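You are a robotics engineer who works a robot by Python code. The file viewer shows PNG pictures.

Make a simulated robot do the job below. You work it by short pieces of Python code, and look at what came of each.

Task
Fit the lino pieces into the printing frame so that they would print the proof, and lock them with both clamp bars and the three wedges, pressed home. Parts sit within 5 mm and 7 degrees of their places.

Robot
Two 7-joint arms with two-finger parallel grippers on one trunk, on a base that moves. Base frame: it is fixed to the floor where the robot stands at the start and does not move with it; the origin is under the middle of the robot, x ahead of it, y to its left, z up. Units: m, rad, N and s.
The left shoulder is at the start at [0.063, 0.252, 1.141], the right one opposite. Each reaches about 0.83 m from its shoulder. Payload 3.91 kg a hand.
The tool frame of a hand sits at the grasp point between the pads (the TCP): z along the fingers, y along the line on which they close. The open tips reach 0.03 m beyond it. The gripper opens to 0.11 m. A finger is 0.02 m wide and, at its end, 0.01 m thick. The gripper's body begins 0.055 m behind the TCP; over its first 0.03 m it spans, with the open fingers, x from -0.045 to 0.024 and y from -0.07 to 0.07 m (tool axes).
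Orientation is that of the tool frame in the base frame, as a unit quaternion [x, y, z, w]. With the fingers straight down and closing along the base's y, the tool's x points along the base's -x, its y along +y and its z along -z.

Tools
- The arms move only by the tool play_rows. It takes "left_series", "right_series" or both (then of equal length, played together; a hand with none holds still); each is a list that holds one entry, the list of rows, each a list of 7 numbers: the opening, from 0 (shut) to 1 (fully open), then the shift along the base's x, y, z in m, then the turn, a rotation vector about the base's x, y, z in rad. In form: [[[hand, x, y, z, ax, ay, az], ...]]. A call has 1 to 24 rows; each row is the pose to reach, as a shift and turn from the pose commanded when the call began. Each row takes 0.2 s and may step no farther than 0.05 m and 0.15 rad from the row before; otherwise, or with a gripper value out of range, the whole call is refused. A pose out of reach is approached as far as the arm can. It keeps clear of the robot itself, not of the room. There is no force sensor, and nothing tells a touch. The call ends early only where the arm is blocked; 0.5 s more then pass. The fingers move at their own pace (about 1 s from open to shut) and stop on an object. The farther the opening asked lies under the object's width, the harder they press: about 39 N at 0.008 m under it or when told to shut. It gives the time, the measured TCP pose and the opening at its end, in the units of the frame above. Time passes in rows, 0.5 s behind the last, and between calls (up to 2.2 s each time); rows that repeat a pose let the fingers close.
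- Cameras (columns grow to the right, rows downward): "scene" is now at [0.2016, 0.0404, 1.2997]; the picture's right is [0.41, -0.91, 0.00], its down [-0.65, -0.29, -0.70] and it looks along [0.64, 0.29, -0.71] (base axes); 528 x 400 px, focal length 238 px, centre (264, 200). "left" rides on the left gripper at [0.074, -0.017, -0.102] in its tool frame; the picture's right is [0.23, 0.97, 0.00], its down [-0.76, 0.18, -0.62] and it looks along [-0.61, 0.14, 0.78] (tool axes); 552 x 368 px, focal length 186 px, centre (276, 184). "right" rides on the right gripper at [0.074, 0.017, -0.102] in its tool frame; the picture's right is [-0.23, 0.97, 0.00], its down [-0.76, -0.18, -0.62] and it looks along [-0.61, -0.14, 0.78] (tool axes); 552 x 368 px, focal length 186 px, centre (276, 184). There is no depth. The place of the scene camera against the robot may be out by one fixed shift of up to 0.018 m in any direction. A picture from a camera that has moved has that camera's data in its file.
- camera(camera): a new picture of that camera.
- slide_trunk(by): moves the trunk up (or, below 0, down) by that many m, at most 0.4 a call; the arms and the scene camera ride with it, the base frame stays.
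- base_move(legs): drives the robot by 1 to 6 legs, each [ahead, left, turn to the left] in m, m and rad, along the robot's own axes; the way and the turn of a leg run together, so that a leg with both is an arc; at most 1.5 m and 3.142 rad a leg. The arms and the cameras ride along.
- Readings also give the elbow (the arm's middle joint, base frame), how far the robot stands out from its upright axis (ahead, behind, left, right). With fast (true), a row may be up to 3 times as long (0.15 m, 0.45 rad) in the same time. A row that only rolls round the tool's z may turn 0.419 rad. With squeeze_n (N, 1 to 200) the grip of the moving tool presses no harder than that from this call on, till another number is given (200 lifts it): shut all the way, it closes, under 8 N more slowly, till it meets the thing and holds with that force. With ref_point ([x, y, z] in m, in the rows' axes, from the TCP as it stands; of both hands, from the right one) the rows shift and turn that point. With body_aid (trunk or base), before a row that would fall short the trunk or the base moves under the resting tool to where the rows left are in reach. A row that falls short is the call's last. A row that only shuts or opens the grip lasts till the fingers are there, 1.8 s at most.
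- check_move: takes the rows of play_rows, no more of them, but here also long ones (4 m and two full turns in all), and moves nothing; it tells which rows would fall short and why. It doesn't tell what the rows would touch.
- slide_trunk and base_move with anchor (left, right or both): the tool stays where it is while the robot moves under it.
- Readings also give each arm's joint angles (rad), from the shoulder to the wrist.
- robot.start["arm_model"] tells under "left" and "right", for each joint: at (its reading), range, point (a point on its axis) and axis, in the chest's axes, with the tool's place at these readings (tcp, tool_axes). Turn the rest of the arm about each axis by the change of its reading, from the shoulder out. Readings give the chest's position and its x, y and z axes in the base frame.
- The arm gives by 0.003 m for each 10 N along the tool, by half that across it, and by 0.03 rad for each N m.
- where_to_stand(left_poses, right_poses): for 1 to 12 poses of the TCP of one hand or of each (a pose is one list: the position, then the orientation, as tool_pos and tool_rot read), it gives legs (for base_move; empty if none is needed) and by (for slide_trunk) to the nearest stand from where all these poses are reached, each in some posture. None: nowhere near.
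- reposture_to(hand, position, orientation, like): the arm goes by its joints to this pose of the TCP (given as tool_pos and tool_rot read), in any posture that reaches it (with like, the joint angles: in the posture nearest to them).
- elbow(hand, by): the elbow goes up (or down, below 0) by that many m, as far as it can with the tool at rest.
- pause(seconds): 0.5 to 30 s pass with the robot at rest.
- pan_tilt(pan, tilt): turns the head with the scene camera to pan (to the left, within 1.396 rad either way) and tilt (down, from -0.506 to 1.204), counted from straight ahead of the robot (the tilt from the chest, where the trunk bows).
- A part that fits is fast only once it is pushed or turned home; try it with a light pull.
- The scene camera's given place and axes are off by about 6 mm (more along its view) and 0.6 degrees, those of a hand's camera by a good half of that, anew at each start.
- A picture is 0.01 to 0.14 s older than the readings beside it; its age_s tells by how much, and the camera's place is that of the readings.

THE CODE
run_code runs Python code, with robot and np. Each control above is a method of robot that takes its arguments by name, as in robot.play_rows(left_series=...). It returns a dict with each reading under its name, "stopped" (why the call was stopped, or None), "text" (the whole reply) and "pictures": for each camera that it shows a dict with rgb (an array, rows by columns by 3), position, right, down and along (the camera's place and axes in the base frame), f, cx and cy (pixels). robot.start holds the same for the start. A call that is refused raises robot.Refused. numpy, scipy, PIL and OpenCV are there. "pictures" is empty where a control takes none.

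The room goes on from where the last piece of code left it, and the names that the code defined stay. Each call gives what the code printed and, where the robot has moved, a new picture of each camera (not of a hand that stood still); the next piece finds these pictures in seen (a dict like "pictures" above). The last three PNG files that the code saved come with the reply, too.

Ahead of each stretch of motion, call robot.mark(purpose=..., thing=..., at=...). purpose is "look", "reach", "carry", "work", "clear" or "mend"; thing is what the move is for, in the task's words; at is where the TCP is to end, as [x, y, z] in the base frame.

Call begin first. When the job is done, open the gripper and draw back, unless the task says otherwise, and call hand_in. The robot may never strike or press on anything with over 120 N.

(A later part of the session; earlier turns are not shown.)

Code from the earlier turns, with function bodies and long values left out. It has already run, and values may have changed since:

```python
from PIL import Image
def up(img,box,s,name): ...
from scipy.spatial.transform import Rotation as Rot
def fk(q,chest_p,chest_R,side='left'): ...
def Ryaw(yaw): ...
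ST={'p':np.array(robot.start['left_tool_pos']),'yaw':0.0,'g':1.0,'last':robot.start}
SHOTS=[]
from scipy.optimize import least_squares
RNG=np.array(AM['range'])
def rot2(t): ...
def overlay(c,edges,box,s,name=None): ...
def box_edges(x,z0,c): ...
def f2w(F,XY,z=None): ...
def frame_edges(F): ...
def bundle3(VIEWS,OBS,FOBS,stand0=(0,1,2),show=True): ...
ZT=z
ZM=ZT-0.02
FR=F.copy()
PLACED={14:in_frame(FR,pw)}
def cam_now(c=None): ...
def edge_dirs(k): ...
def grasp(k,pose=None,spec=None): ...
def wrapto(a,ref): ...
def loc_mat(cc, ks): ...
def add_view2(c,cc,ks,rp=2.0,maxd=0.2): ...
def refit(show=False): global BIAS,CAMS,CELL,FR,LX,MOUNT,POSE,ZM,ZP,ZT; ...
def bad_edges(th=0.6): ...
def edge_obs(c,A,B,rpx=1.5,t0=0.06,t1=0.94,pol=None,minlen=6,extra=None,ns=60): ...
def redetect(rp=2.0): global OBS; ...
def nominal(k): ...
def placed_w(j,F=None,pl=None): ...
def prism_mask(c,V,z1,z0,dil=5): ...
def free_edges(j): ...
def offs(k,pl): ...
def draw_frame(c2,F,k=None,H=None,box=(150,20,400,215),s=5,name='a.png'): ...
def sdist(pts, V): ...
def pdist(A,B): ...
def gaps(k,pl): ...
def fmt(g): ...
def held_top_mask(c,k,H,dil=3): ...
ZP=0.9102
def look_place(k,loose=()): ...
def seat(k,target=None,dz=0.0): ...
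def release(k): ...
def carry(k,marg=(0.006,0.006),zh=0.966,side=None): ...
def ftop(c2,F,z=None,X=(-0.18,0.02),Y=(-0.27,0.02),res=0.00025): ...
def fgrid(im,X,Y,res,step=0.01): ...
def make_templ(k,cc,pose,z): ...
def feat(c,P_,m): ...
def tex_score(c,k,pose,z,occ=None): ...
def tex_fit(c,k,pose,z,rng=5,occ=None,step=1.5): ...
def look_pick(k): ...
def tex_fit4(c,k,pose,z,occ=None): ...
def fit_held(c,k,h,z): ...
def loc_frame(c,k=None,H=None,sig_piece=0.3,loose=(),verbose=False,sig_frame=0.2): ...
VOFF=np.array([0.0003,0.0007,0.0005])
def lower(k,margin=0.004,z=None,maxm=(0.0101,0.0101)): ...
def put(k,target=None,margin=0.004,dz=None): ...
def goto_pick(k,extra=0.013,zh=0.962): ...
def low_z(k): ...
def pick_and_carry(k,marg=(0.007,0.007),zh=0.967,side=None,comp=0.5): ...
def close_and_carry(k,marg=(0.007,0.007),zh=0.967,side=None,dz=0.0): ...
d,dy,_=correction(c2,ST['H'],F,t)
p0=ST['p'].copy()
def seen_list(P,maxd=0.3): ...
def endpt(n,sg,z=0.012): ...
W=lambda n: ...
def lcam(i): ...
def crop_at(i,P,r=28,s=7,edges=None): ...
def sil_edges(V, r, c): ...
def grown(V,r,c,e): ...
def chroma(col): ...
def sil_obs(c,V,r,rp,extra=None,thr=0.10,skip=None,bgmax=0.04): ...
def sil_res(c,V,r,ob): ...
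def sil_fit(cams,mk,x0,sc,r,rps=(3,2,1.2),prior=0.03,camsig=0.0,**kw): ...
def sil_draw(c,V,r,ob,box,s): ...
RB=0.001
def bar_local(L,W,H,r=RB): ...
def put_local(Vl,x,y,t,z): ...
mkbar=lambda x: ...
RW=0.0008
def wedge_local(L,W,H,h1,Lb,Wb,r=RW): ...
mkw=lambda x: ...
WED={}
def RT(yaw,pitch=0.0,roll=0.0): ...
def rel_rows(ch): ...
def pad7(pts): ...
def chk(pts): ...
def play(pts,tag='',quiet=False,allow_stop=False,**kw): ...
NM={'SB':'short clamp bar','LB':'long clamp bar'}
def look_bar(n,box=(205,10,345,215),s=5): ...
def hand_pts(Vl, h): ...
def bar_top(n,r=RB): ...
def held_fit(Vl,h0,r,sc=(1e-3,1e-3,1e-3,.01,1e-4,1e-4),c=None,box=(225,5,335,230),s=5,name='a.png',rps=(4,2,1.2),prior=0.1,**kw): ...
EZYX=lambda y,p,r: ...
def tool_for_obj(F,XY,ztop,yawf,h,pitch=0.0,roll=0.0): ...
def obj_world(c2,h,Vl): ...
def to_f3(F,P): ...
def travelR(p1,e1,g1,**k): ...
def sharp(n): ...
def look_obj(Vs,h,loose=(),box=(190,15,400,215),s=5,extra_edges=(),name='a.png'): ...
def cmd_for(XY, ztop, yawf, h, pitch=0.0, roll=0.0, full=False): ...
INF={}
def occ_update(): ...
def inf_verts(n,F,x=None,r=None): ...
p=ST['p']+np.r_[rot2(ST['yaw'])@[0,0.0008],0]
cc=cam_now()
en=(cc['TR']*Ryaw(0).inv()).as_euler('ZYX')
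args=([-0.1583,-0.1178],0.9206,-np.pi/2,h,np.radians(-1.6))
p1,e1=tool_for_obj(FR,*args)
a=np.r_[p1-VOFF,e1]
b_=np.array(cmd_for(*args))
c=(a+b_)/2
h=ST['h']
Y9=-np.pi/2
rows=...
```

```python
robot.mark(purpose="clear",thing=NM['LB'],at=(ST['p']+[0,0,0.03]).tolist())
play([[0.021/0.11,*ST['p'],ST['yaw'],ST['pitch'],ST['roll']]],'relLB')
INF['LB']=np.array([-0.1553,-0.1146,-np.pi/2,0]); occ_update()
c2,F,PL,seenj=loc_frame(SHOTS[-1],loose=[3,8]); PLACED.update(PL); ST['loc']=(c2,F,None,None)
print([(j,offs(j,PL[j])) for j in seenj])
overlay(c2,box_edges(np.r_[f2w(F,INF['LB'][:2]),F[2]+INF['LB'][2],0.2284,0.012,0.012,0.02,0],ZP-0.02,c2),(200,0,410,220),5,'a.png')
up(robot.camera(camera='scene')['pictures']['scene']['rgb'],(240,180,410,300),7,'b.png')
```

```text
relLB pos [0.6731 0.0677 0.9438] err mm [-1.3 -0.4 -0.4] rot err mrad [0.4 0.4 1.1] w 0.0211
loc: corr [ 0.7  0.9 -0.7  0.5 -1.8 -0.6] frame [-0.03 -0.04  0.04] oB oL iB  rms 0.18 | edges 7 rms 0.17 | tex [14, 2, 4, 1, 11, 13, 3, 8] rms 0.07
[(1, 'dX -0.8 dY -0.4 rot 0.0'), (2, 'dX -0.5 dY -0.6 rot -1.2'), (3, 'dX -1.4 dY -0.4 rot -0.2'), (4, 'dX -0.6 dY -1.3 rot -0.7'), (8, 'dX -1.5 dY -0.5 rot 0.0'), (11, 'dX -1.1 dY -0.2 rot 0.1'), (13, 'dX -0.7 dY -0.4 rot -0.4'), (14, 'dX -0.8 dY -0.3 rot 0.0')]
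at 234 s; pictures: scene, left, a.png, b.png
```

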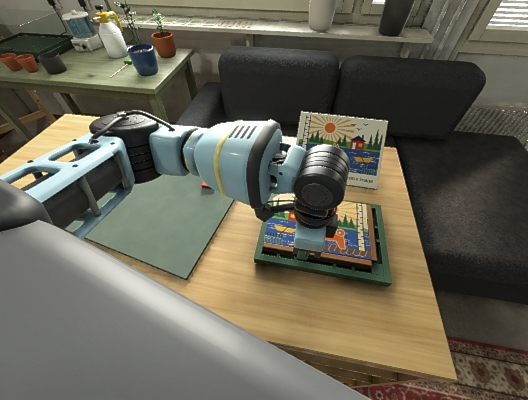

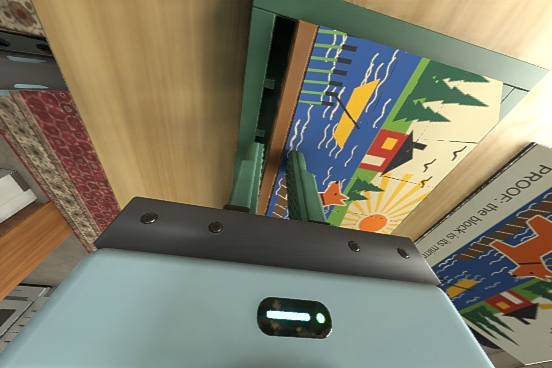

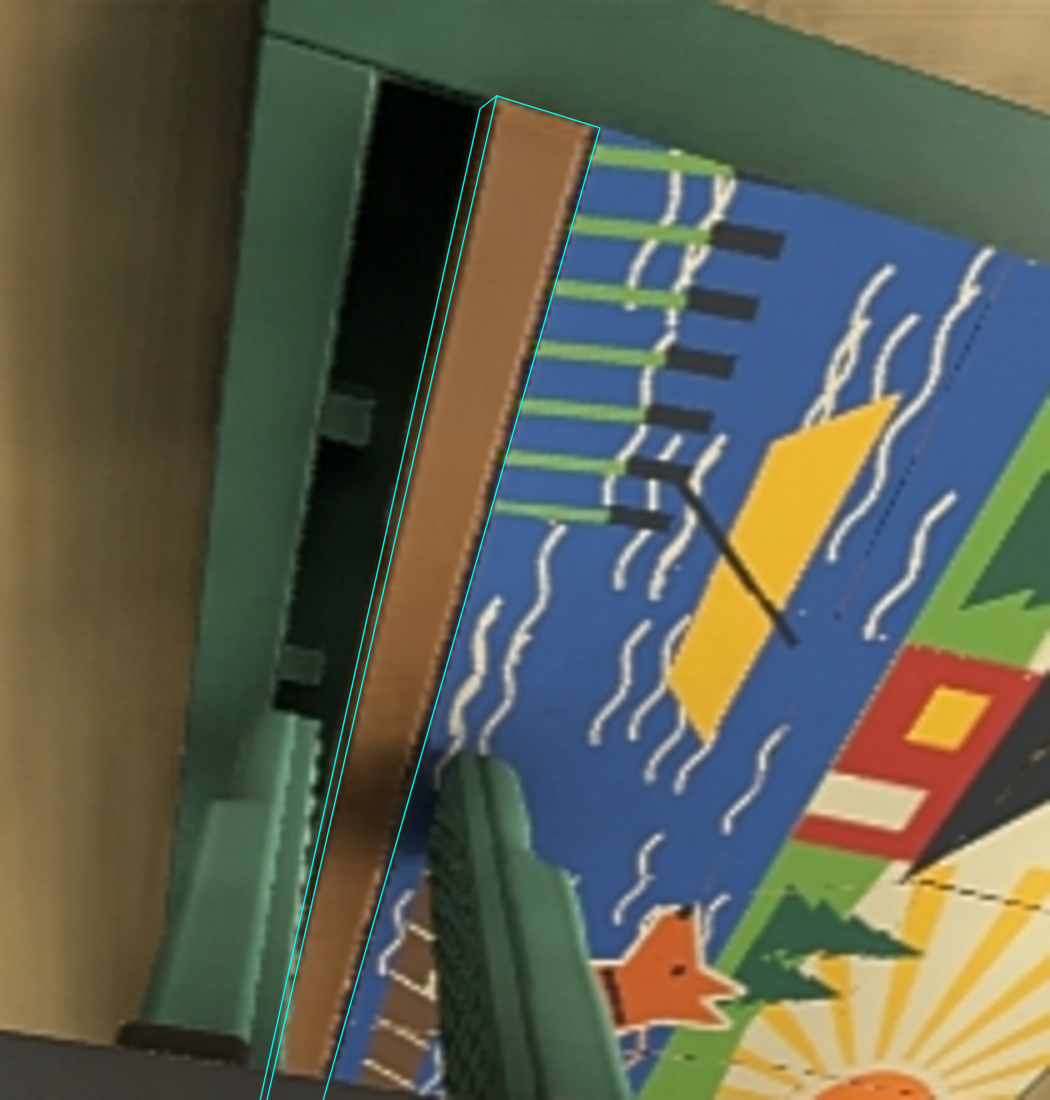

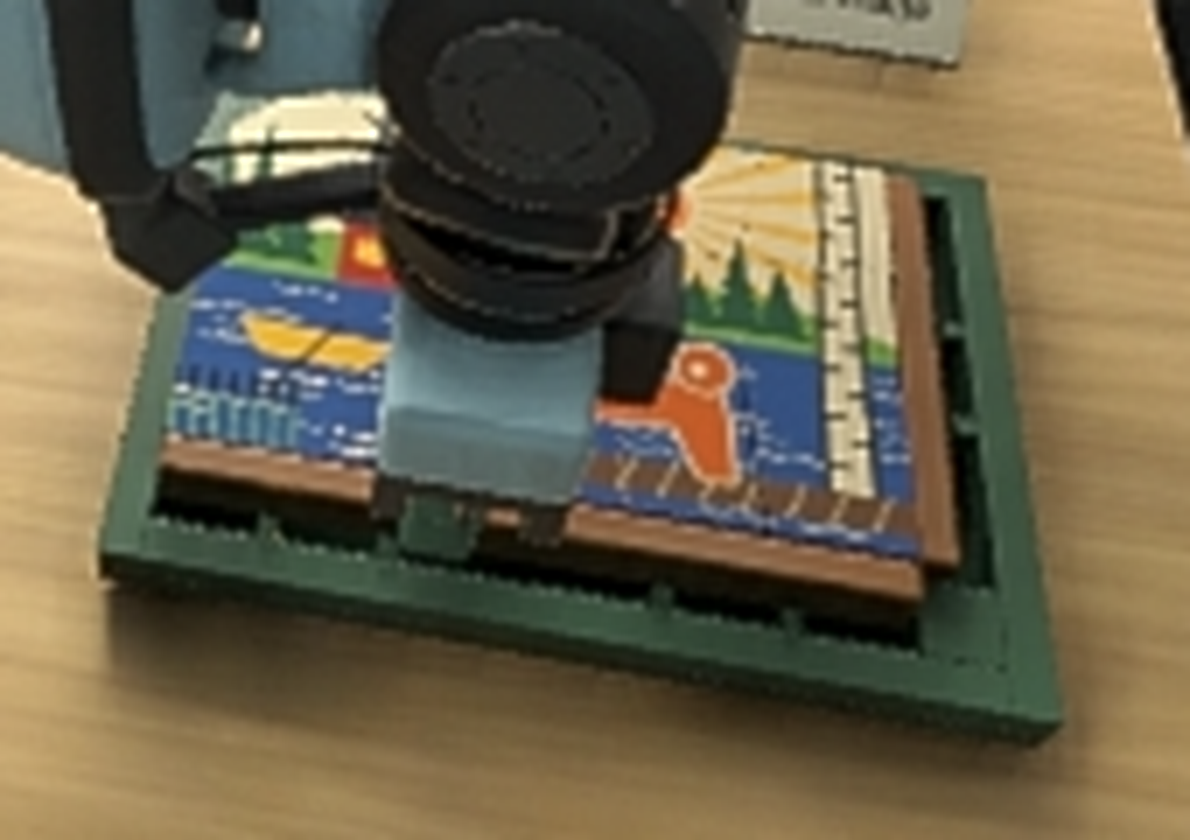

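```python
am=robot.start['arm_model']['left']
for k_,v in am.items():
    print(k_, v if not isinstance(v,list) or len(v)<4 else [ (j.get('range') if isinstance(j,dict) else j) for j in v])
WSH=np.array([0.030,0.012,0.034,0.009,0.0272,0.008])
SLOT={'NL':np.array([-0.1679,-0.0553]),'NR':np.array([-0.1679,-0.1750]),'R':np.array([-0.0752,-0.2477])}
print({k_:np.round(f2w(FR,v),3) for k_,v in SLOT.items()})
```

```text
at [0.81629, 1.92667, -0.13596, 1.99386, 1.97275, -1.64183, 0.35064]
range [[-1.15192, 2.96706], [-0.40143, 2.56563], [-2.56563, 2.56563], [0.03491, 2.51327], [-2.86234, 2.86234], [-2.00713, 2.00713], [-3.00197, 3.00197]]
point [[0.02, 0.182, 0.0], [0.02, 0.252, 0.0], [-0.0053, 0.3456, 0.0238], [-0.0413, 0.5654, 0.0985], [0.0406, 0.558, 0.1601], [0.2093, 0.4866, 0.2605], [0.2338, 0.4866, 0.2113]]
axis [[0.0, -1.0, 0.0], [0.685, 0.0, 0.7286], [0.2538, -0.9373, -0.2386], [0.5837, 0.3452, -0.7349], [-0.8075, 0.3418, -0.4808], [-0.3068, -0.9395, -0.1527], [-0.4453, -0.0001, 0.8954]]
slides [False, False, False, False, False, False, False]
tcp [0.2939, 0.4866, 0.0904]
tool_axes [[-0.8954, -0.001, -0.4453], [-0.0009, 1.0, -0.0004], [0.4453, 0.0001, -0.8954]]
{'NL': array([0.655, 0.096]), 'NR': array([ 0.686, -0.02 ]), 'R': array([ 0.794, -0.066])}
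at 234 s; pictures: none, as the robot has not moved
```

```python
r=ST['r']; print([k_ for k_ in r.keys()])
cp=np.array(r['chest position']); cR=np.array([r[k_] for k_ in r if k_.startswith('chest') and k_!='chest position']).T; print(cp,cR)
qn=np.array(r['left_joint angles']); print(qn, fk(qn,cp,cR)[0], r['left_tool_pos'], r['left_elbow'])
def ikR(p,e,q0,wq=0.02):
    Rt=RT(*e).as_matrix()
    def f(q):
        pp,T,J=fk(q,cp,cR); return np.r_[(pp-p)*10,Rot.from_matrix(T@Rt.T).as_rotvec(),(J[3][2]-1.15)*0.05,(q-q0)*1e-3]
    s=least_squares(f,np.clip(q0,RNG[:,0]+1e-3,RNG[:,1]-1e-3),bounds=(RNG[:,0],RNG[:,1]))
    pp,T,J=fk(s.x,cp,cR); return s.x,np.linalg.norm(pp-p)+(Rot.from_matrix(T@Rt.T)).magnitude()*0.1,J
def follow(q,p0,e0,p1,e1,n=10):
    for s in np.linspace(0,1,n+1)[1:]: q,err,J=ikR(np.array(p0)+(np.array(p1)-p0)*s,np.array(e0)+(np.array(e1)-e0)*s,q)
    return q,err,J
d=np.radians; p0=ST['p']; e0=[ST['yaw'],0,0]
for th in (-30,-45,-55):
    pp=np.array([0.762,0.385,0.92]); ep=[d(-75),d(th),0]
    q1,err,J=follow(qn,p0,e0,pp,ep); print('pick',th,np.round(q1,2),round(err,4),'elbow',np.round(J[3],2),'wrist',np.round(J[5],2))
    for sl,ys in (('NL',(15,-165)),('NR',(15,-165)),('R',(-75,105))):
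        for y in ys:
            e2=[d(y),d(th+90),0]; p2=np.r_[f2w(FR,SLOT[sl]),0.917]-RT(*e2).apply([0,0,0.024])
            q2,err,J=follow(q1,pp,ep,p2,e2,15); print('    ',sl,y,np.round(q2,2),round(err,4),'elbow',np.round(J[3],2),'wrist',np.round(J[5],2))
```

```text
['stopped', 'text', 'time', 'left_tool_pos', 'left_tool_rot', 'left_grip_width', 'left_joint angles', 'left_elbow', 'right_tool_pos', 'right_tool_rot', 'right_grip_width', 'right_joint angles', 'right_elbow', "left joints allow a turn about the tool's z of", 'trunk travel left (down, up)', 'robot x, y, heading', 'stands out', 'chest position', 'chest axes', 'head pan, tilt', 'pictures']
[ 2.925e-01 -3.000e-04  1.222e+00] [[[ 0.9571]
  [ 0.    ]
  [ 0.2898]]

 [[ 0.    ]
  [ 1.    ]
  [ 0.    ]]

 [[-0.2898]
  [ 0.    ]
  [ 0.9571]]]
Traceback (most recent call last):
  File "code130", line 3, in <module>
    qn=np.array(r['left_joint angles']); print(qn, fk(qn,cp,cR)[0], r['left_tool_pos'], r['left_elbow'])
                                                   ~~^^^^^^^^^^
  File "code8", line 14, in fk
    J.append(chest_p+chest_R@(R@pts[i]+t))
                     ~~~~~~~^^~~~~~~~~~~~
ValueError: matmul: Input operand 1 has a mismatch in its core dimension 0, with gufunc signature (n?,k),(k,m?)->(n?,m?) (size 3 is different from 1)
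at 234 s; pictures: none, as the robot has not moved
```

```python
cR=np.array(r['chest axes']).T
qn=np.array(r['left_joint angles']); print(qn, fk(qn,cp,cR)[0], r['left_tool_pos'], r['left_elbow'])
def ikR(p,e,q0,wq=0.02):
    Rt=RT(*e).as_matrix()
    def f(q):
        pp,T,J=fk(q,cp,cR); return np.r_[(pp-p)*10,Rot.from_matrix(T@Rt.T).as_rotvec(),(J[3][2]-1.15)*0.05,(q-q0)*1e-3]
    s=least_squares(f,np.clip(q0,RNG[:,0]+1e-3,RNG[:,1]-1e-3),bounds=(RNG[:,0],RNG[:,1]))
    pp,T,J=fk(s.x,cp,cR); return s.x,np.linalg.norm(pp-p)+(Rot.from_matrix(T@Rt.T)).magnitude()*0.1,J
def follow(q,p0,e0,p1,e1,n=10):
    for s in np.linspace(0,1,n+1)[1:]: q,err,J=ikR(np.array(p0)+(np.array(p1)-p0)*s,np.array(e0)+(np.array(e1)-e0)*s,q)
    return q,err,J
d=np.radians; p0=ST['p']; e0=[ST['yaw'],0,0]
for th in (-30,-45,-55):
    pp=np.array([0.762,0.385,0.92]); ep=[d(-75),d(th),0]
    q1,err,J=follow(qn,p0,e0,pp,ep); print('pick',th,np.round(q1,2),round(err,4),'elbow',np.round(J[3],2),'wrist',np.round(J[5],2))
    for sl,ys in (('NL',(15,-165)),('NR',(15,-165)),('R',(-75,105))):
        for y in ys:
            e2=[d(y),d(th+90),0]; p2=np.r_[f2w(FR,SLOT[sl]),0.917]-RT(*e2).apply([0,0,0.024])
            q2,err,J=follow(q1,pp,ep,p2,e2,15); print('    ',sl,y,np.round(q2,2),round(err,4),'elbow',np.round(J[3],2),'wrist',np.round(J[5],2))
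```

```text
[ 1.569  0.45  -1.492  1.927  1.304 -1.618  0.148] [0.67383096 0.06792324 0.94280594] [0.6731, 0.0677, 0.9438] [0.6136, 0.3712, 1.1305]
pick -30 [ 1.34  1.2  -1.28  1.55  1.87 -1.1  -1.12] 0.0 elbow [0.45 0.55 1.15] wrist [0.74 0.48 1.08]
     NL 15 [ 1.69  0.34 -1.9   1.17  2.47 -1.71  0.98] 0.0 elbow [0.63 0.34 1.15] wrist [0.83 0.14 1.02]
     NL -165 [ 1.83  0.07 -2.28  2.27  0.54 -2.01 -0.5 ] 0.0 elbow [0.64 0.25 1.18] wrist [0.48 0.05 1.02]
     NR 15 [ 1.7  -0.11 -2.13  0.64  2.75 -1.8   0.87] 0.0 elbow [0.63 0.19 1.15] wrist [0.86 0.03 1.02]
     NR -165 [ 1.71 -0.12 -2.07  1.9   0.55 -1.98 -0.75] 0.0 elbow [0.63 0.18 1.15] wrist [ 0.51 -0.07  1.02]
     R -75 [ 1.6  -0.4  -1.57  0.67  0.96 -1.89 -0.39] 0.0881 elbow [0.6  0.09 1.14] wrist [ 0.76 -0.16  1.09]
     R 105 [ 1.69  0.43 -1.92  1.57  2.06 -0.14  2.44] 0.0 elbow [0.62 0.36 1.15] wrist [0.75 0.11 1.02]
pick -45 [ 1.32  1.22 -1.34  1.46  2.24 -1.01 -1.44] 0.0 elbow [0.44 0.55 1.15] wrist [0.73 0.51 1.05]
     NL 15 [ 1.66  0.45 -1.72  1.42  2.16 -1.6   1.18] 0.0 elbow [0.62 0.37 1.15] wrist [0.8  0.14 1.07]
     NL -165 [ 1.7   0.31 -1.99  2.31  0.56 -1.9  -0.83] 0.0 elbow [0.63 0.33 1.15] wrist [0.51 0.06 1.07]
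     NR 15 [ 1.68  0.07 -1.75  1.02  2.24 -1.62  1.15] 0.0 elbow [0.64 0.25 1.15] wrist [0.83 0.02 1.07]
     NR -165 [ 1.69 -0.   -1.9   1.94  0.69 -1.84 -0.89] 0.0 elbow [0.64 0.22 1.15] wrist [ 0.54 -0.06  1.07]
     R -75 [ 1.63 -0.4  -1.57  0.62  1.09 -1.83 -0.36] 0.0572 elbow [0.6  0.09 1.15] wrist [ 0.78 -0.15  1.11]
     R 105 [ 1.67  0.38 -1.75  1.56  1.51 -0.54  2.97] 0.0 elbow [0.62 0.35 1.15] wrist [0.75 0.08 1.07]
pick -55 [ 1.35  1.22 -1.45  1.38  2.54 -1.01 -1.68] 0.0 elbow [0.44 0.55 1.15] wrist [0.72 0.54 1.03]
     NL 15 [ 1.65  0.5  -1.64  1.58  1.98 -1.55  1.31] 0.0 elbow [0.61 0.38 1.15] wrist [0.77 0.13 1.09]
     NL -165 [ 1.68  0.4  -1.87  2.3   0.71 -1.79 -0.94] 0.0 elbow [0.62 0.35 1.15] wrist [0.54 0.06 1.09]
     NR 15 [ 1.67  0.13 -1.66  1.2   2.03 -1.55  1.29] 0.0 elbow [0.64 0.27 1.15] wrist [0.8  0.01 1.09]
     NR -165 [ 1.69  0.06 -1.81  1.93  0.81 -1.76 -0.98] 0.0 elbow [0.64 0.24 1.15] wrist [ 0.57 -0.05  1.09]
     R -75 [ 1.65 -0.4  -1.57  0.58  1.17 -1.8  -0.36] 0.0362 elbow [0.6  0.09 1.15] wrist [ 0.79 -0.15  1.11]
     R 105 [ 1.59  0.32 -1.56  1.51  1.39 -0.87  3.  ] 0.0 elbow [0.63 0.33 1.13] wrist [0.76 0.05 1.09]
at 234 s; pictures: none, as the robot has not moved
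```

```python
WED['WF'][2]-=np.pi
NM.update(WF='first wedge',WL='second wedge',WM='third wedge')
WTOP=ZM+0.034; WDEP=0.0085
def look_wedge(n,box=(225,95,335,205),s=8):
    cc=cam_now(); b=WED[n]; mk=lambda x:put_local(wedge_local(*WSH),x[0],x[1],x[2],ZM+x[3])
    x,sd,obs,cs,rms=sil_fit([cc],mk,[*b[:3],0.0],[1e-3,1e-3,.02,5e-5],RW,rps=(5,2.5,1.2),prior=0.15)
    print(n,'moved',np.round((x[:2]-b[:2])*1000,1),round(np.degrees(x[2]-b[2]),2),'dz',round(x[3]*1000,1),'sd',np.round(sd*1000,2),'rms %.2f'%rms)
    Image.fromarray(sil_draw(cc,mk(x),RW,obs[0],box,s)).save('a.png'); return x,cc
b=WED['WF']
robot.mark(purpose="reach",thing=NM['WF'],at=[float(b[0]),float(b[1]),float(WTOP+0.03-WDEP)])
play(travelR([b[0],b[1],0.976],[b[2],0,0],0.030/0.11),'hoverWF')
xb,ccb=look_wedge('WF')
```

```text
hoverWF pos [0.8338 0.4622 0.9767] err mm [-0.3 -0.4  0.7] rot err mrad [-2.9  2.7 -1.9] w 0.0292
WF moved [0.8 0.1] 1.51 dz -0.0 sd [ 0.13  0.19 10.61  0.11] rms 0.35
at 238 s; pictures: scene, left, a.png
```

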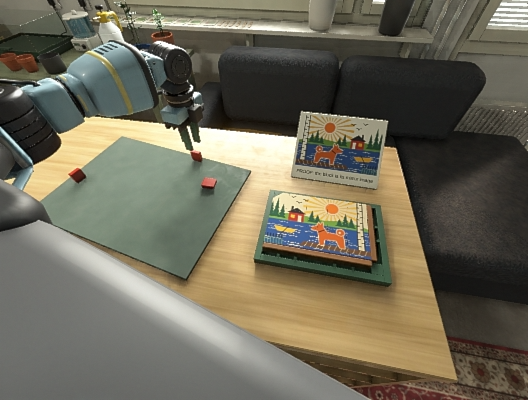

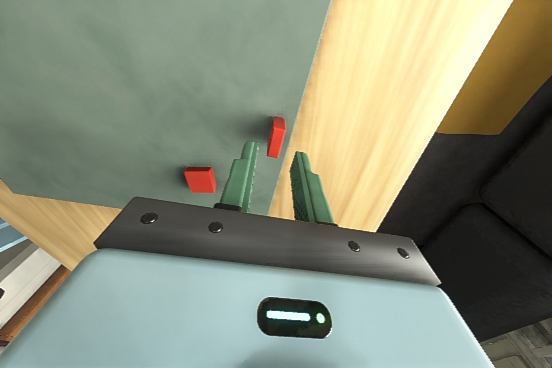

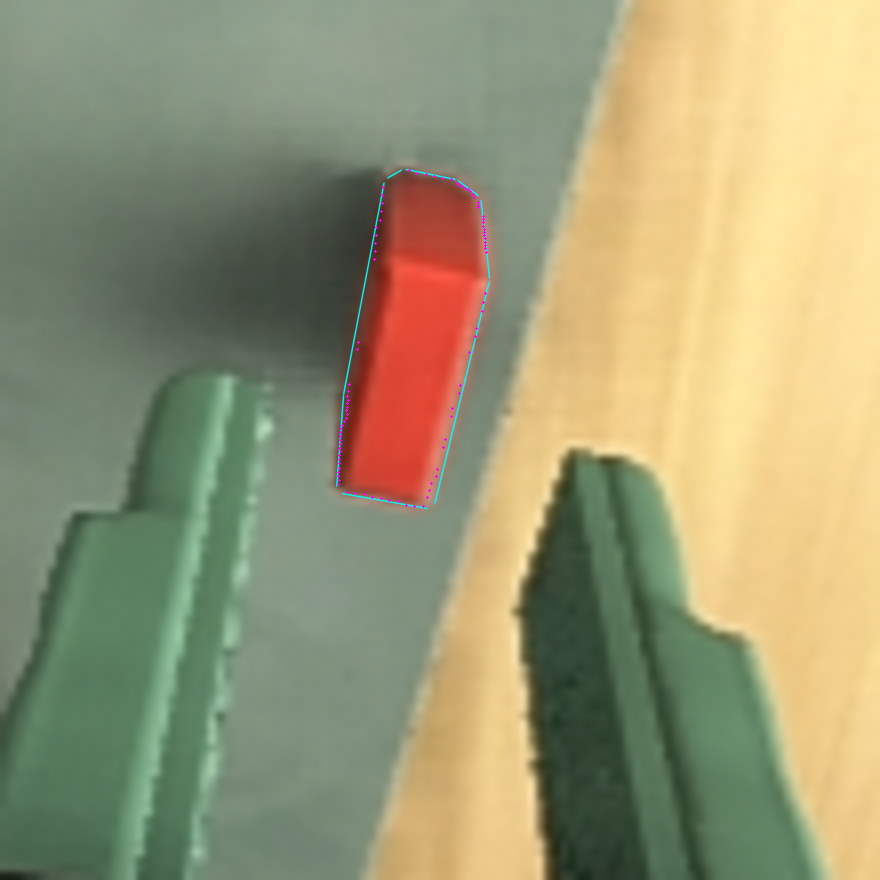

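```python
def wtop(r=RW): return wedge_local(*WSH,r=r)-[0,0,WSH[2]]
def down_to_wedge(n,xb,ccb):
    p=np.r_[xb[:2]+0.5*(ST['p'][:2]-ccb['TP'][:2]),WTOP+0.03-WDEP]; yw=0.7*WED[n][2]+0.3*xb[2]; go=ST['g']
    play([[go,p[0],p[1],p[2]+0.018,yw],[go,p[0],p[1],p[2]+0.006,yw],[go,*p,yw]],'at'+n)
    return held_fit(wtop(),np.array([0,0,WTOP-cam_now()['TP'][2],0,0,0.0]),RW,sc=(1e-3,1e-3,5e-5,.005,1e-4,1e-4),box=(225,105,335,215),s=8)
h=down_to_wedge('WF',xb,ccb)
```

```text
atWF pos [0.8341 0.4627 0.9448] err mm [-0.8 -0.2  0.4] rot err mrad [0.  0.  1.5] w 0.0292
in hand: xyz [ -0.2   0.9 -22.9] ypr deg [ 0.88 -0.    0.  ] sd [0.5 0.2 0.9 9.8 0.3 0.3] rms 0.56 depth 7.1
at 239 s; pictures: scene, left, a.png
```

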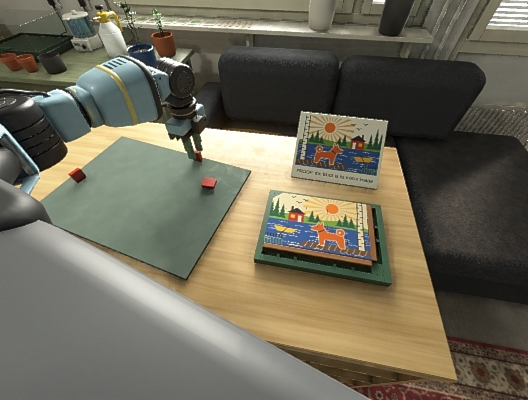

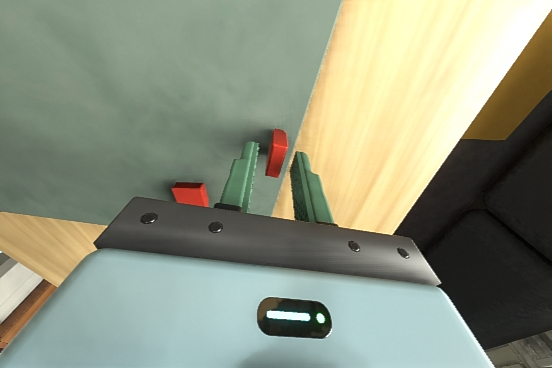

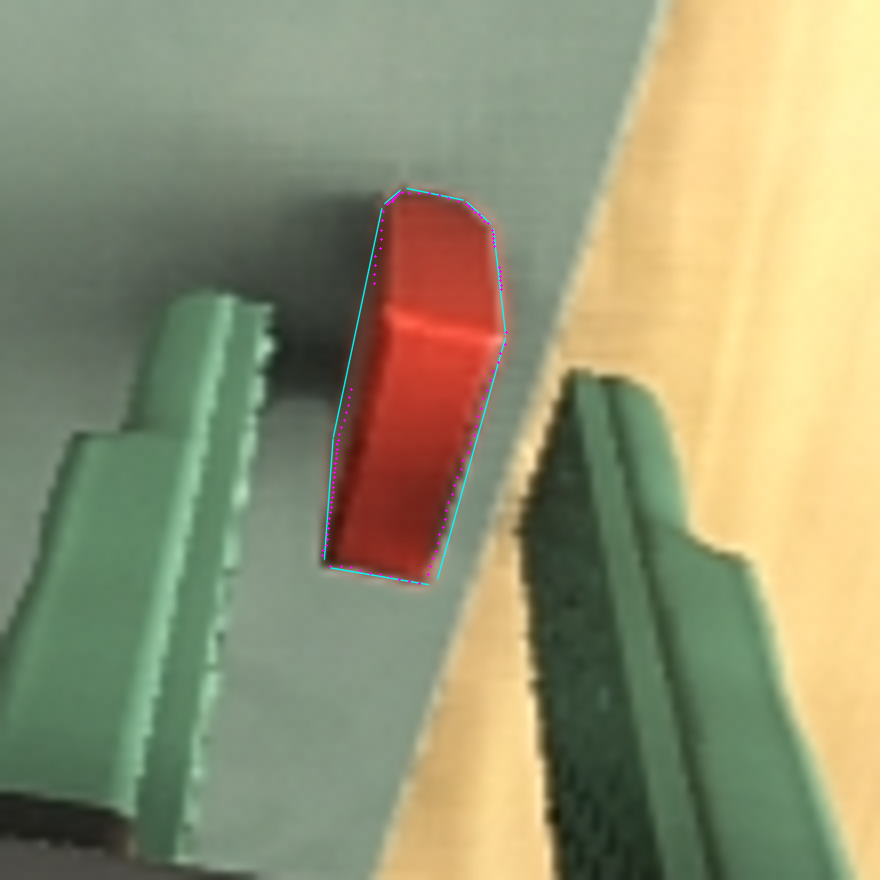

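```python
def grip_wedge(n,h):
    p=ST['p']+np.r_[rot2(ST['yaw'])@[0,h[1]*0.7],0]
    play([[0.021/0.11,*p,ST['yaw']],[0,*p,ST['yaw']]],'closed'+n,squeeze_n=35)
    cc=cam_now(); en=(cc['TR']*Ryaw(0).inv()).as_euler('ZYX')
    h=held_fit(wtop(),np.array([h[0],0,WTOP-cc['TP'][2],0,-en[1],0.0]),RW,sc=(1e-3,3e-4,3e-5,.001,1e-4,1e-4),box=(225,105,335,215),s=8,name='c.png')
    assert 0.008<SHOTS[-1]['w']<0.0135 and abs(h[1])<0.001
    ST['h']=h.copy(); return h
def carry_wedge(n,sl,yawf,**k):
    p1,e1=tool_for_obj(FR,SLOT[sl],0.9570,yawf,ST['h'])
    robot.mark(purpose="carry",thing=NM[n],at=[*map(float,tool_for_obj(FR,SLOT[sl],0.9242,yawf,ST['h'])[0])])
    play(travelR(p1,e1,0,**k),'over'+n)
def slot_edges(F):
    E=[]
    for y in (-0.0398,-0.0708,-0.1595,-0.1905): E.append(([-0.1743,y],[-0.1673,y]))
    for x in (-0.0597,-0.0907): E.append(([x,-0.2542],[x,-0.2472]))
    return [(f2w(F,np.array(a),0.9004),f2w(F,np.array(b),0.9004)) for a,b in E]
def look_w(box=(215,85,345,215),s=8,loose=()):
    h2=held_fit(wtop(),ST['h'],RW,sc=(1e-3,3e-4,3e-5,.001,1e-4,1e-4),name=None,thr=0.2,bgmax=0.12)
    c2,F,o,e=look_obj(wtop(0.0),ST['h'],box=box,s=s,loose=loose,name=None)
    W=obj_world(c2,ST['h'],wtop(0.0))
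    ed=[(a,b) for n,(a,b,_) in frame_edges(F).items() if n[0] in 'oi']+[(W[a],W[b]) for a,b in sil_edges(W,0,c2)]+slot_edges(F)
    for n in ('SB','LB'):
        V=inf_verts(n,F,r=0.0)[4:]; ed+=[(V[i-1],V[i]) for i in range(4)]
    out=[]
    for a,b in ed:
        da,db=(a-c2['position'])@c2['along'],(b-c2['position'])@c2['along']
        if max(da,db)<0.03: continue
        if da<0.03: a=a+(b-a)*(0.03-da)/(db-da)
        elif db<0.03: b=b+(a-b)*(0.03-db)/(da-db)
        out.append((a,b))
    c3=dict(c2,rgb=(255*(c2['rgb']/255.0)**0.7).astype(np.uint8)); overlay(c3,out,box,s,'a.png'); return h2
h=grip_wedge('WF',h); carry_wedge('WF','NL',-np.pi/2); look_w();
```

```text
closedWF pos [0.8351 0.4629 0.9457] err mm [-0.4 -0.1  1.3] rot err mrad [0.  0.  1.5] w 0.0102
in hand: xyz [  0.1   0.1 -22.1] ypr deg [0.01 0.05 0.  ] sd [0.2 0.2 0.1 3.  0.3 0.3] rms 0.32 depth 7.9
overWF pos [0.6525 0.0979 0.98  ] err mm [-2.3  1.9  0.9] rot err mrad [ 0.1 -4.1 -3.5] w 0.0101
in hand: xyz [ -0.9  -0.3 -22.1] ypr deg [0.02 0.05 0.  ] sd [0.2 0.2 0.1 3.  0.3 0.3] rms 0.28 depth 7.9
loc: corr [ 0.4 -0.   0.   0.6  0.  -0.5] frame [-0.02  0.    0.02] oB iB  rms 0.26 | edges 7 rms 0.22 | tex [14, 2, 4, 6, 1, 11, 13, 3, 8] rms 0.05
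held: top centre X -169.2 Y -52.6 z 0.9581 ypr [-90.27  -0.11   0.22]
  foot corners (X,Y,above floor) [(-173.0, -39.1, 33.9), (-173.1, -66.3, 33.9), (-165.1, -66.3, 34.0), (-165.0, -39.1, 33.9)]
  pieces [(1, 'dX -0.7 dY -0.4 rot 0.1'), (2, 'dX -0.4 dY -0.6 rot -1.3'), (3, 'dX -1.4 dY -0.4 rot -0.4'), (4, 'dX -0.6 dY -1.4 rot -0.7'), (6, 'dX -0.1 dY -1.8 rot 0.2'), (8, 'dX -1.5 dY -0.5 rot 0.0'), (11, 'dX -1.1 dY -0.1 rot 0.2'), (13, 'dX -0.7 dY -0.4 rot -0.4'), (14, 'dX -0.9 dY -0.3 rot 0.2')]
at 243 s; pictures: scene, left, c.png, a.png
```

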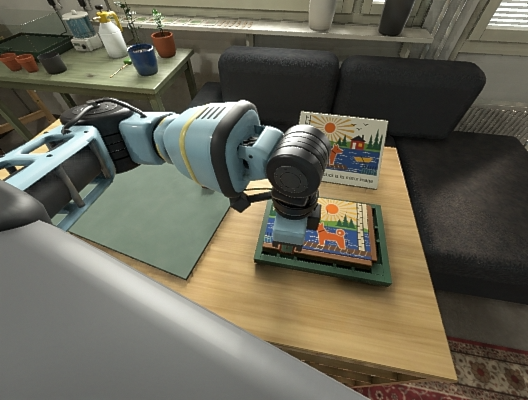

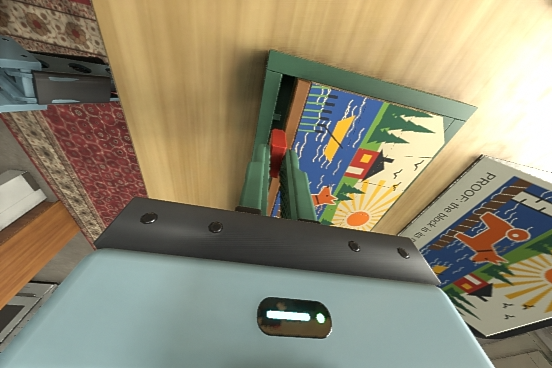

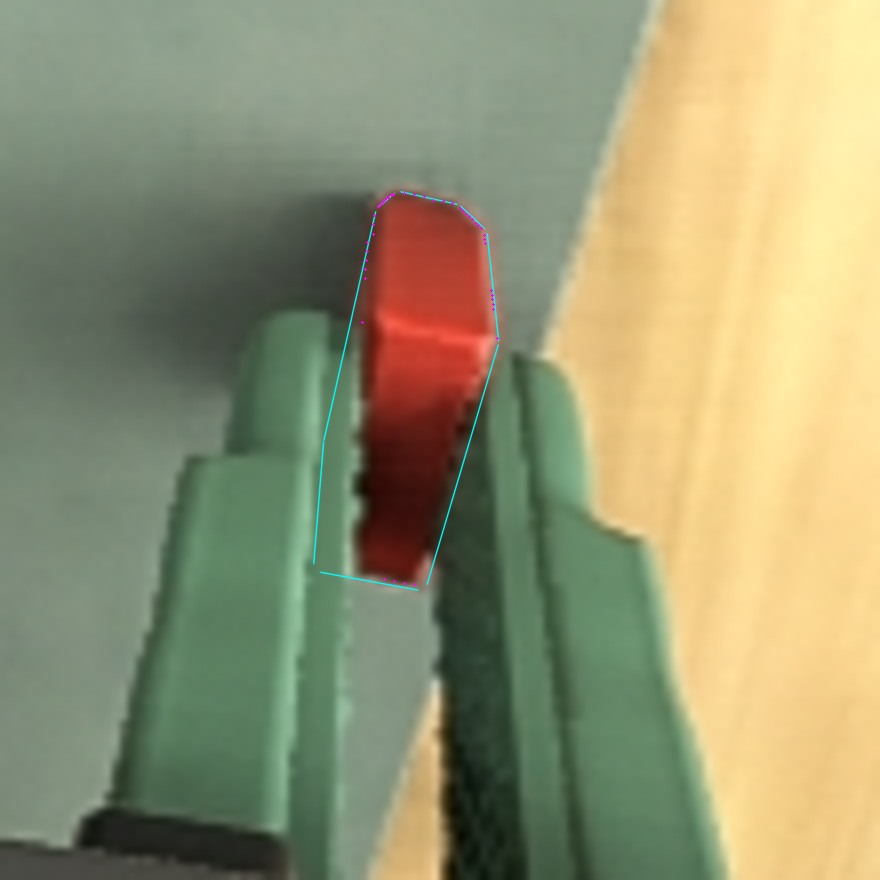

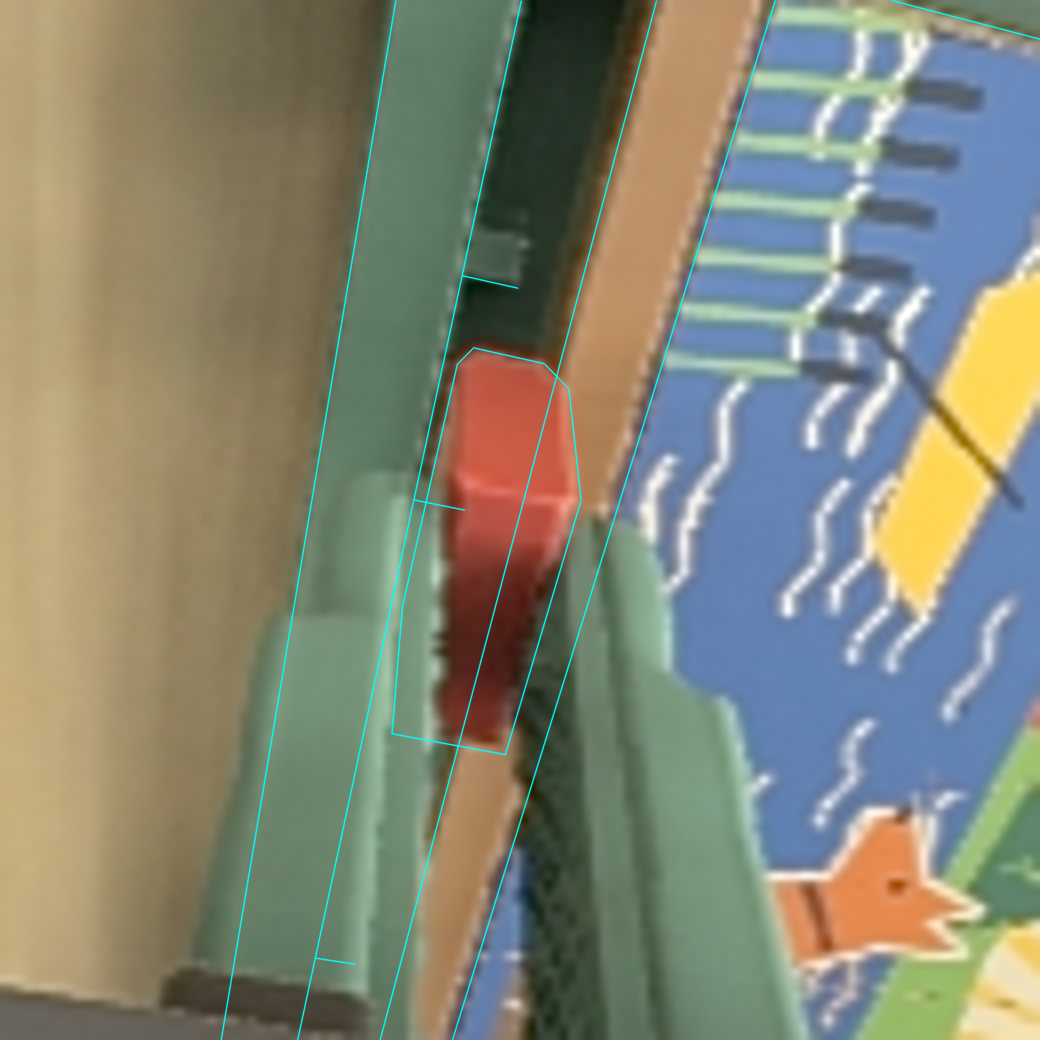

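```python
ST['h'][:2]=[-0.0004,0.0]
def lower_wedge(n,sl,yawf,out=0.0004,comp=0.5):
    XY=SLOT[sl]+(np.array([-out,0]) if sl!='R' else np.array([0,-out]))
    args=(XY,0.9364,yawf,ST['h']); p1,e1=tool_for_obj(FR,*args); e1[0]=wrapto(e1[0],ST['yaw']); a=np.r_[p1-VOFF,e1]; b_=np.array(cmd_for(*args)); c=a+(b_-a)*comp
    play([[0,c[0],c[1],c[2]+dz,*c[3:]] for dz in (0.013,0.008,0.003,0)],'low'+n)
lower_wedge('WF','NL',-np.pi/2); look_w();
```

```text
lowWF pos [0.6544 0.0944 0.9581] err mm [-1.   0.5  0.4] rot err mrad [ 0.1 -4.1  1.3] w 0.0101
in hand: xyz [ -0.8   0.1 -22.1] ypr deg [0.02 0.05 0.  ] sd [0.3 0.2 0.1 3.  0.3 0.3] rms 0.50 depth 7.9
loc: corr [ 0.5  0.1 -0.7 -0.4 -0.9  0.4] frame [-0.02 -0.   -0.03] oB oL iB  rms 0.50 | edges 7 rms 0.27 | tex [14, 2, 4, 1, 11, 13, 3, 8] rms 0.06
held: top centre X -167.2 Y -55.7 z 0.9361 ypr [-8.976e+01 -8.000e-02  3.000e-01]
  foot corners (X,Y,above floor) [(-171.1, -42.2, 11.8), (-171.0, -69.4, 11.9), (-163.0, -69.3, 11.9), (-163.1, -42.1, 11.9)]
  pieces [(1, 'dX -0.7 dY -0.6 rot 0.2'), (2, 'dX -0.4 dY -0.7 rot -1.3'), (3, 'dX -1.3 dY -0.6 rot -0.4'), (4, 'dX -0.6 dY -1.4 rot -0.7'), (8, 'dX -1.5 dY -0.6 rot 0.1'), (11, 'dX -1.1 dY -0.3 rot 0.1'), (13, 'dX -0.7 dY -0.4 rot -0.4'), (14, 'dX -0.8 dY -0.4 rot 0.4')]
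at 244 s; pictures: scene, left, a.png
```

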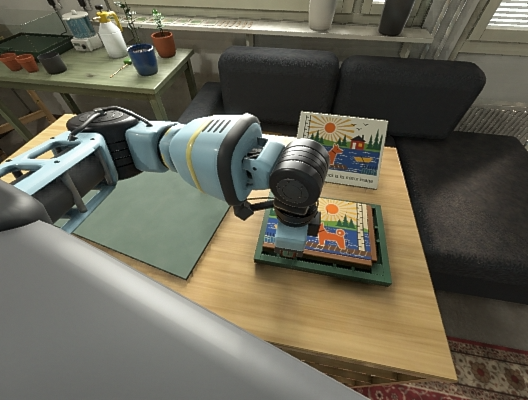

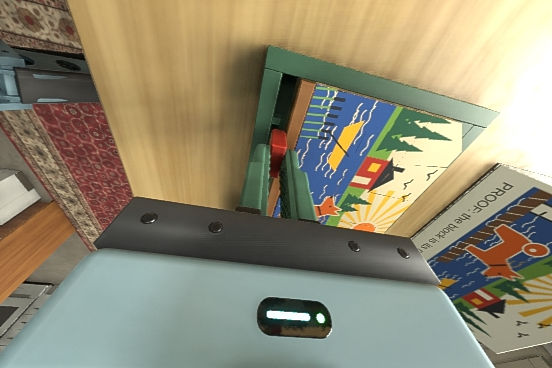

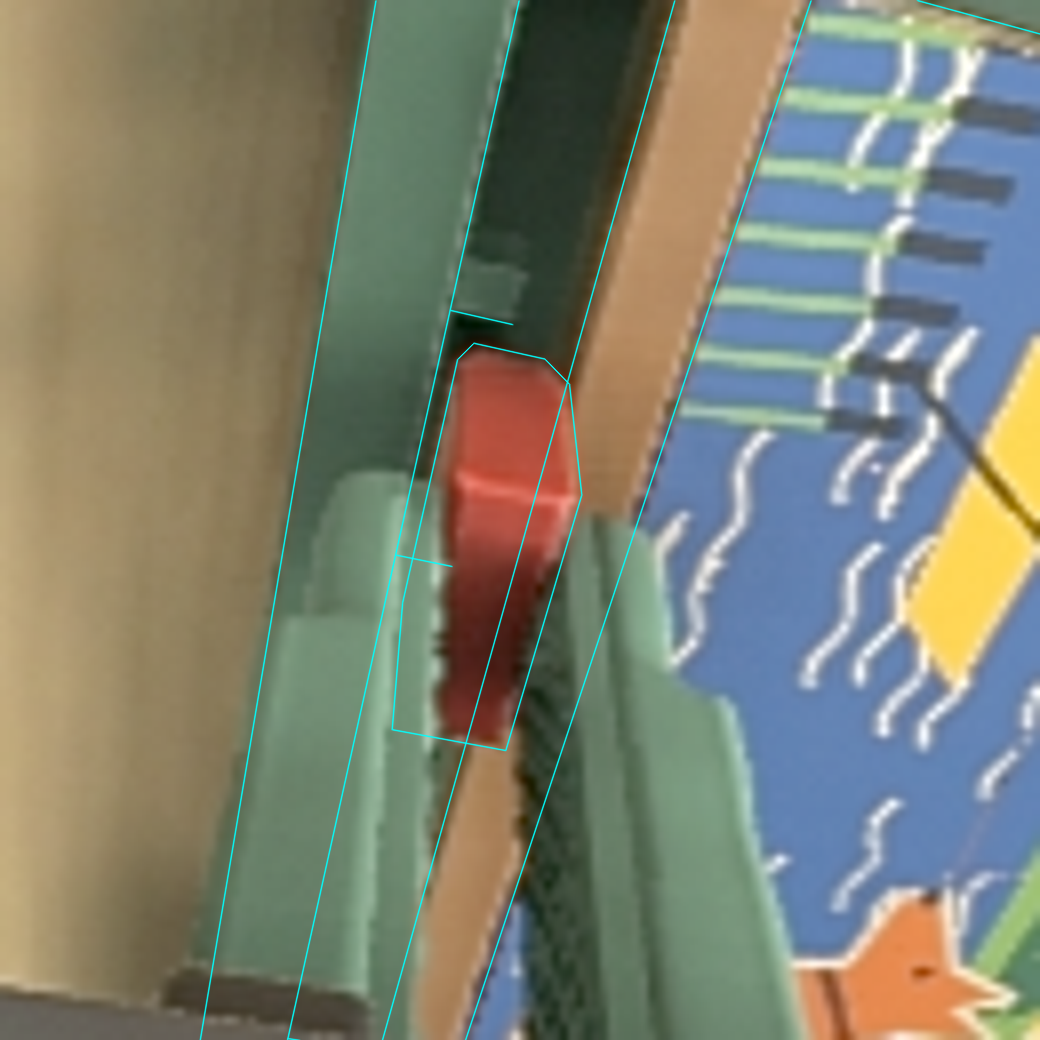

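```python
c=np.array(cmd_for(SLOT['NL'],0.9242,-np.pi/2,ST['h']))
robot.mark(purpose="work",thing=NM['WF'],at=c[:3].tolist())
play([[0,c[0],c[1],c[2]+dz,*c[3:]] for dz in (0.008,0.004,0.0015,0)],'inWF'); look_w(loose=[3,8]); cin=c.copy()
```

```text
inWF pos [0.6532 0.095  0.9472] err mm [-1.6  0.9  1.4] rot err mrad [ 0.1 -4.1 -1.7] w 0.0101
in hand: xyz [  0.4   0.8 -22.1] ypr deg [0.03 0.05 0.  ] sd [0.3 0.2 0.1 3.  0.3 0.3] rms 0.48 depth 7.9
loc: corr [ 0.5  0.4 -0.7  0.4 -0.3  0.4] frame [-0.02 -0.02 -0.02] oB iB  rms 0.32 | edges 7 rms 0.29 | tex [14, 2, 4, 1, 11, 13, 3, 8] rms 0.07
held: top centre X -168.6 Y -54.9 z 0.9249 ypr [-9.024e+01 -6.000e-02  3.200e-01]
  foot corners (X,Y,above floor) [(-172.4, -41.4, 0.6), (-172.5, -68.6, 0.7), (-164.5, -68.6, 0.7), (-164.4, -41.4, 0.7)]
  pieces [(1, 'dX -0.8 dY -0.5 rot -0.1'), (2, 'dX -0.4 dY -0.7 rot -1.4'), (3, 'dX -1.2 dY -0.6 rot -0.4'), (4, 'dX -0.5 dY -1.4 rot -0.8'), (8, 'dX -1.5 dY -0.7 rot 0.2'), (11, 'dX -1.1 dY -0.3 rot 0.1'), (13, 'dX -0.7 dY -0.4 rot -0.4'), (14, 'dX -0.8 dY -0.3 rot 0.4')]
at 245 s; pictures: scene, left, a.png
```

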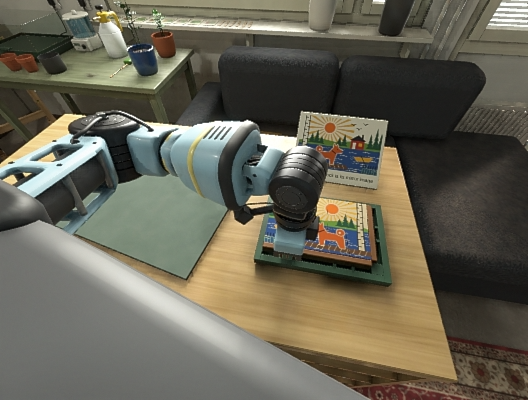

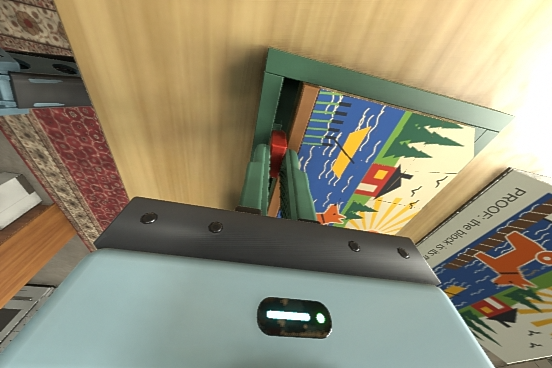

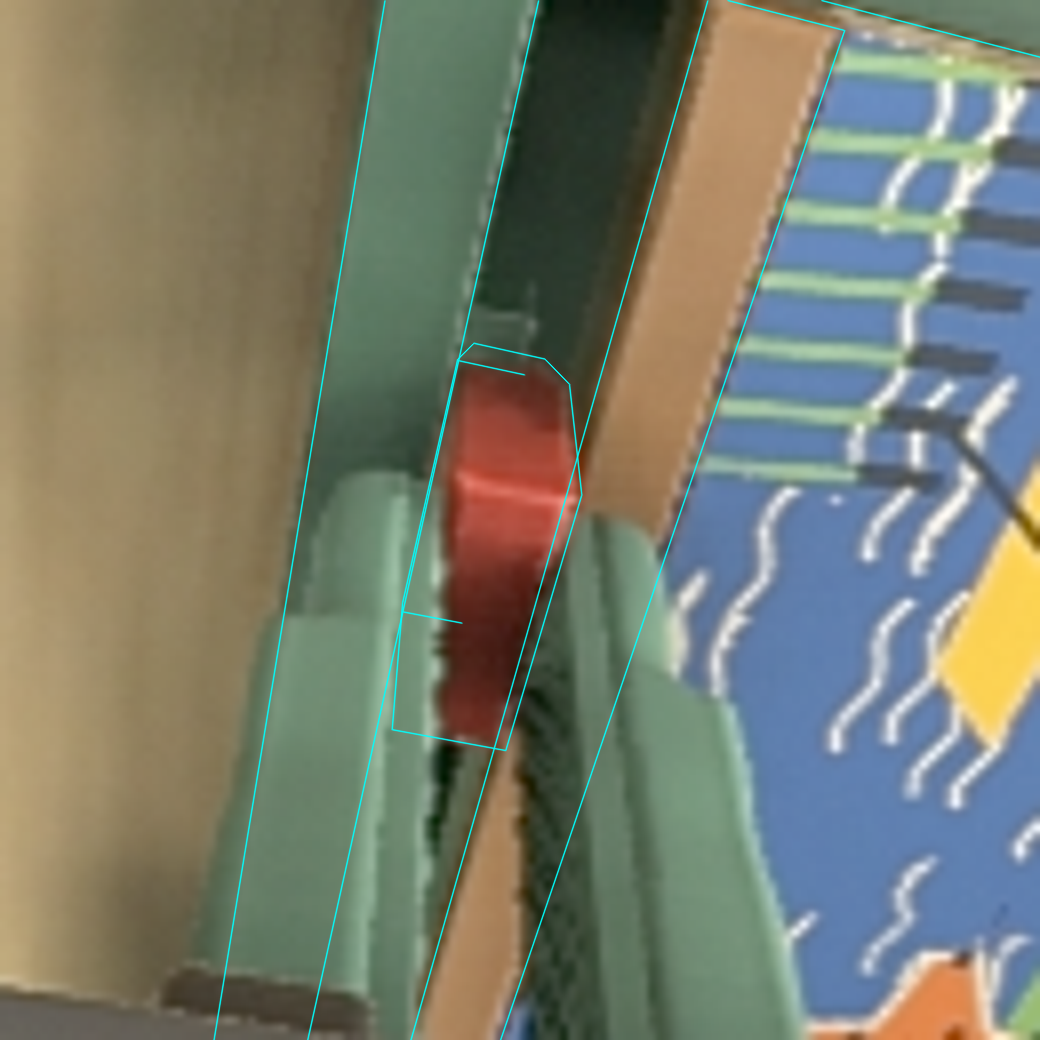

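```python
c=cin.copy(); c[:2]+=rot2(FR[2])@[0.0003,-0.0002]
play([[0,c[0],c[1],c[2]-dz,*c[3:]] for dz in (0.003,0.006,0.009)],'pressWF'); look_w(loose=[3,8]);
```

```text
pressWF pos [0.6536 0.0956 0.9462] err mm [-1.6  1.6  9.4] rot err mrad [ 1.3 -2.6 -1.7] w 0.0101
in hand: xyz [  0.8   1.  -22.1] ypr deg [0.03 0.05 0.  ] sd [0.3 0.2 0.1 3.1 0.3 0.3] rms 0.62 depth 7.9
loc: corr [ 0.2 -0.  -0.6 -0.  -0.7 -0.1] frame [-0.01  0.   -0.  ] oB iB  rms 0.25 | edges 7 rms 0.17 | tex [14, 2, 4, 1, 11, 13, 3, 8] rms 0.06
held: top centre X -168.5 Y -54.3 z 0.9241 ypr [-9.026e+01  5.000e-02  2.800e-01]
  foot corners (X,Y,above floor) [(-172.3, -40.6, -0.1), (-172.4, -67.8, -0.2), (-164.4, -67.9, -0.1), (-164.3, -40.7, -0.1)]
  pieces [(1, 'dX -0.7 dY -0.5 rot 0.0'), (2, 'dX -0.3 dY -0.7 rot -1.5'), (3, 'dX -1.2 dY -0.5 rot -0.4'), (4, 'dX -0.5 dY -1.4 rot -0.8'), (8, 'dX -1.5 dY -0.6 rot 0.2'), (11, 'dX -1.0 dY -0.3 rot 0.1'), (13, 'dX -0.7 dY -0.5 rot -0.4'), (14, 'dX -0.7 dY -0.4 rot 0.2')]
at 246 s; pictures: scene, a.png
```

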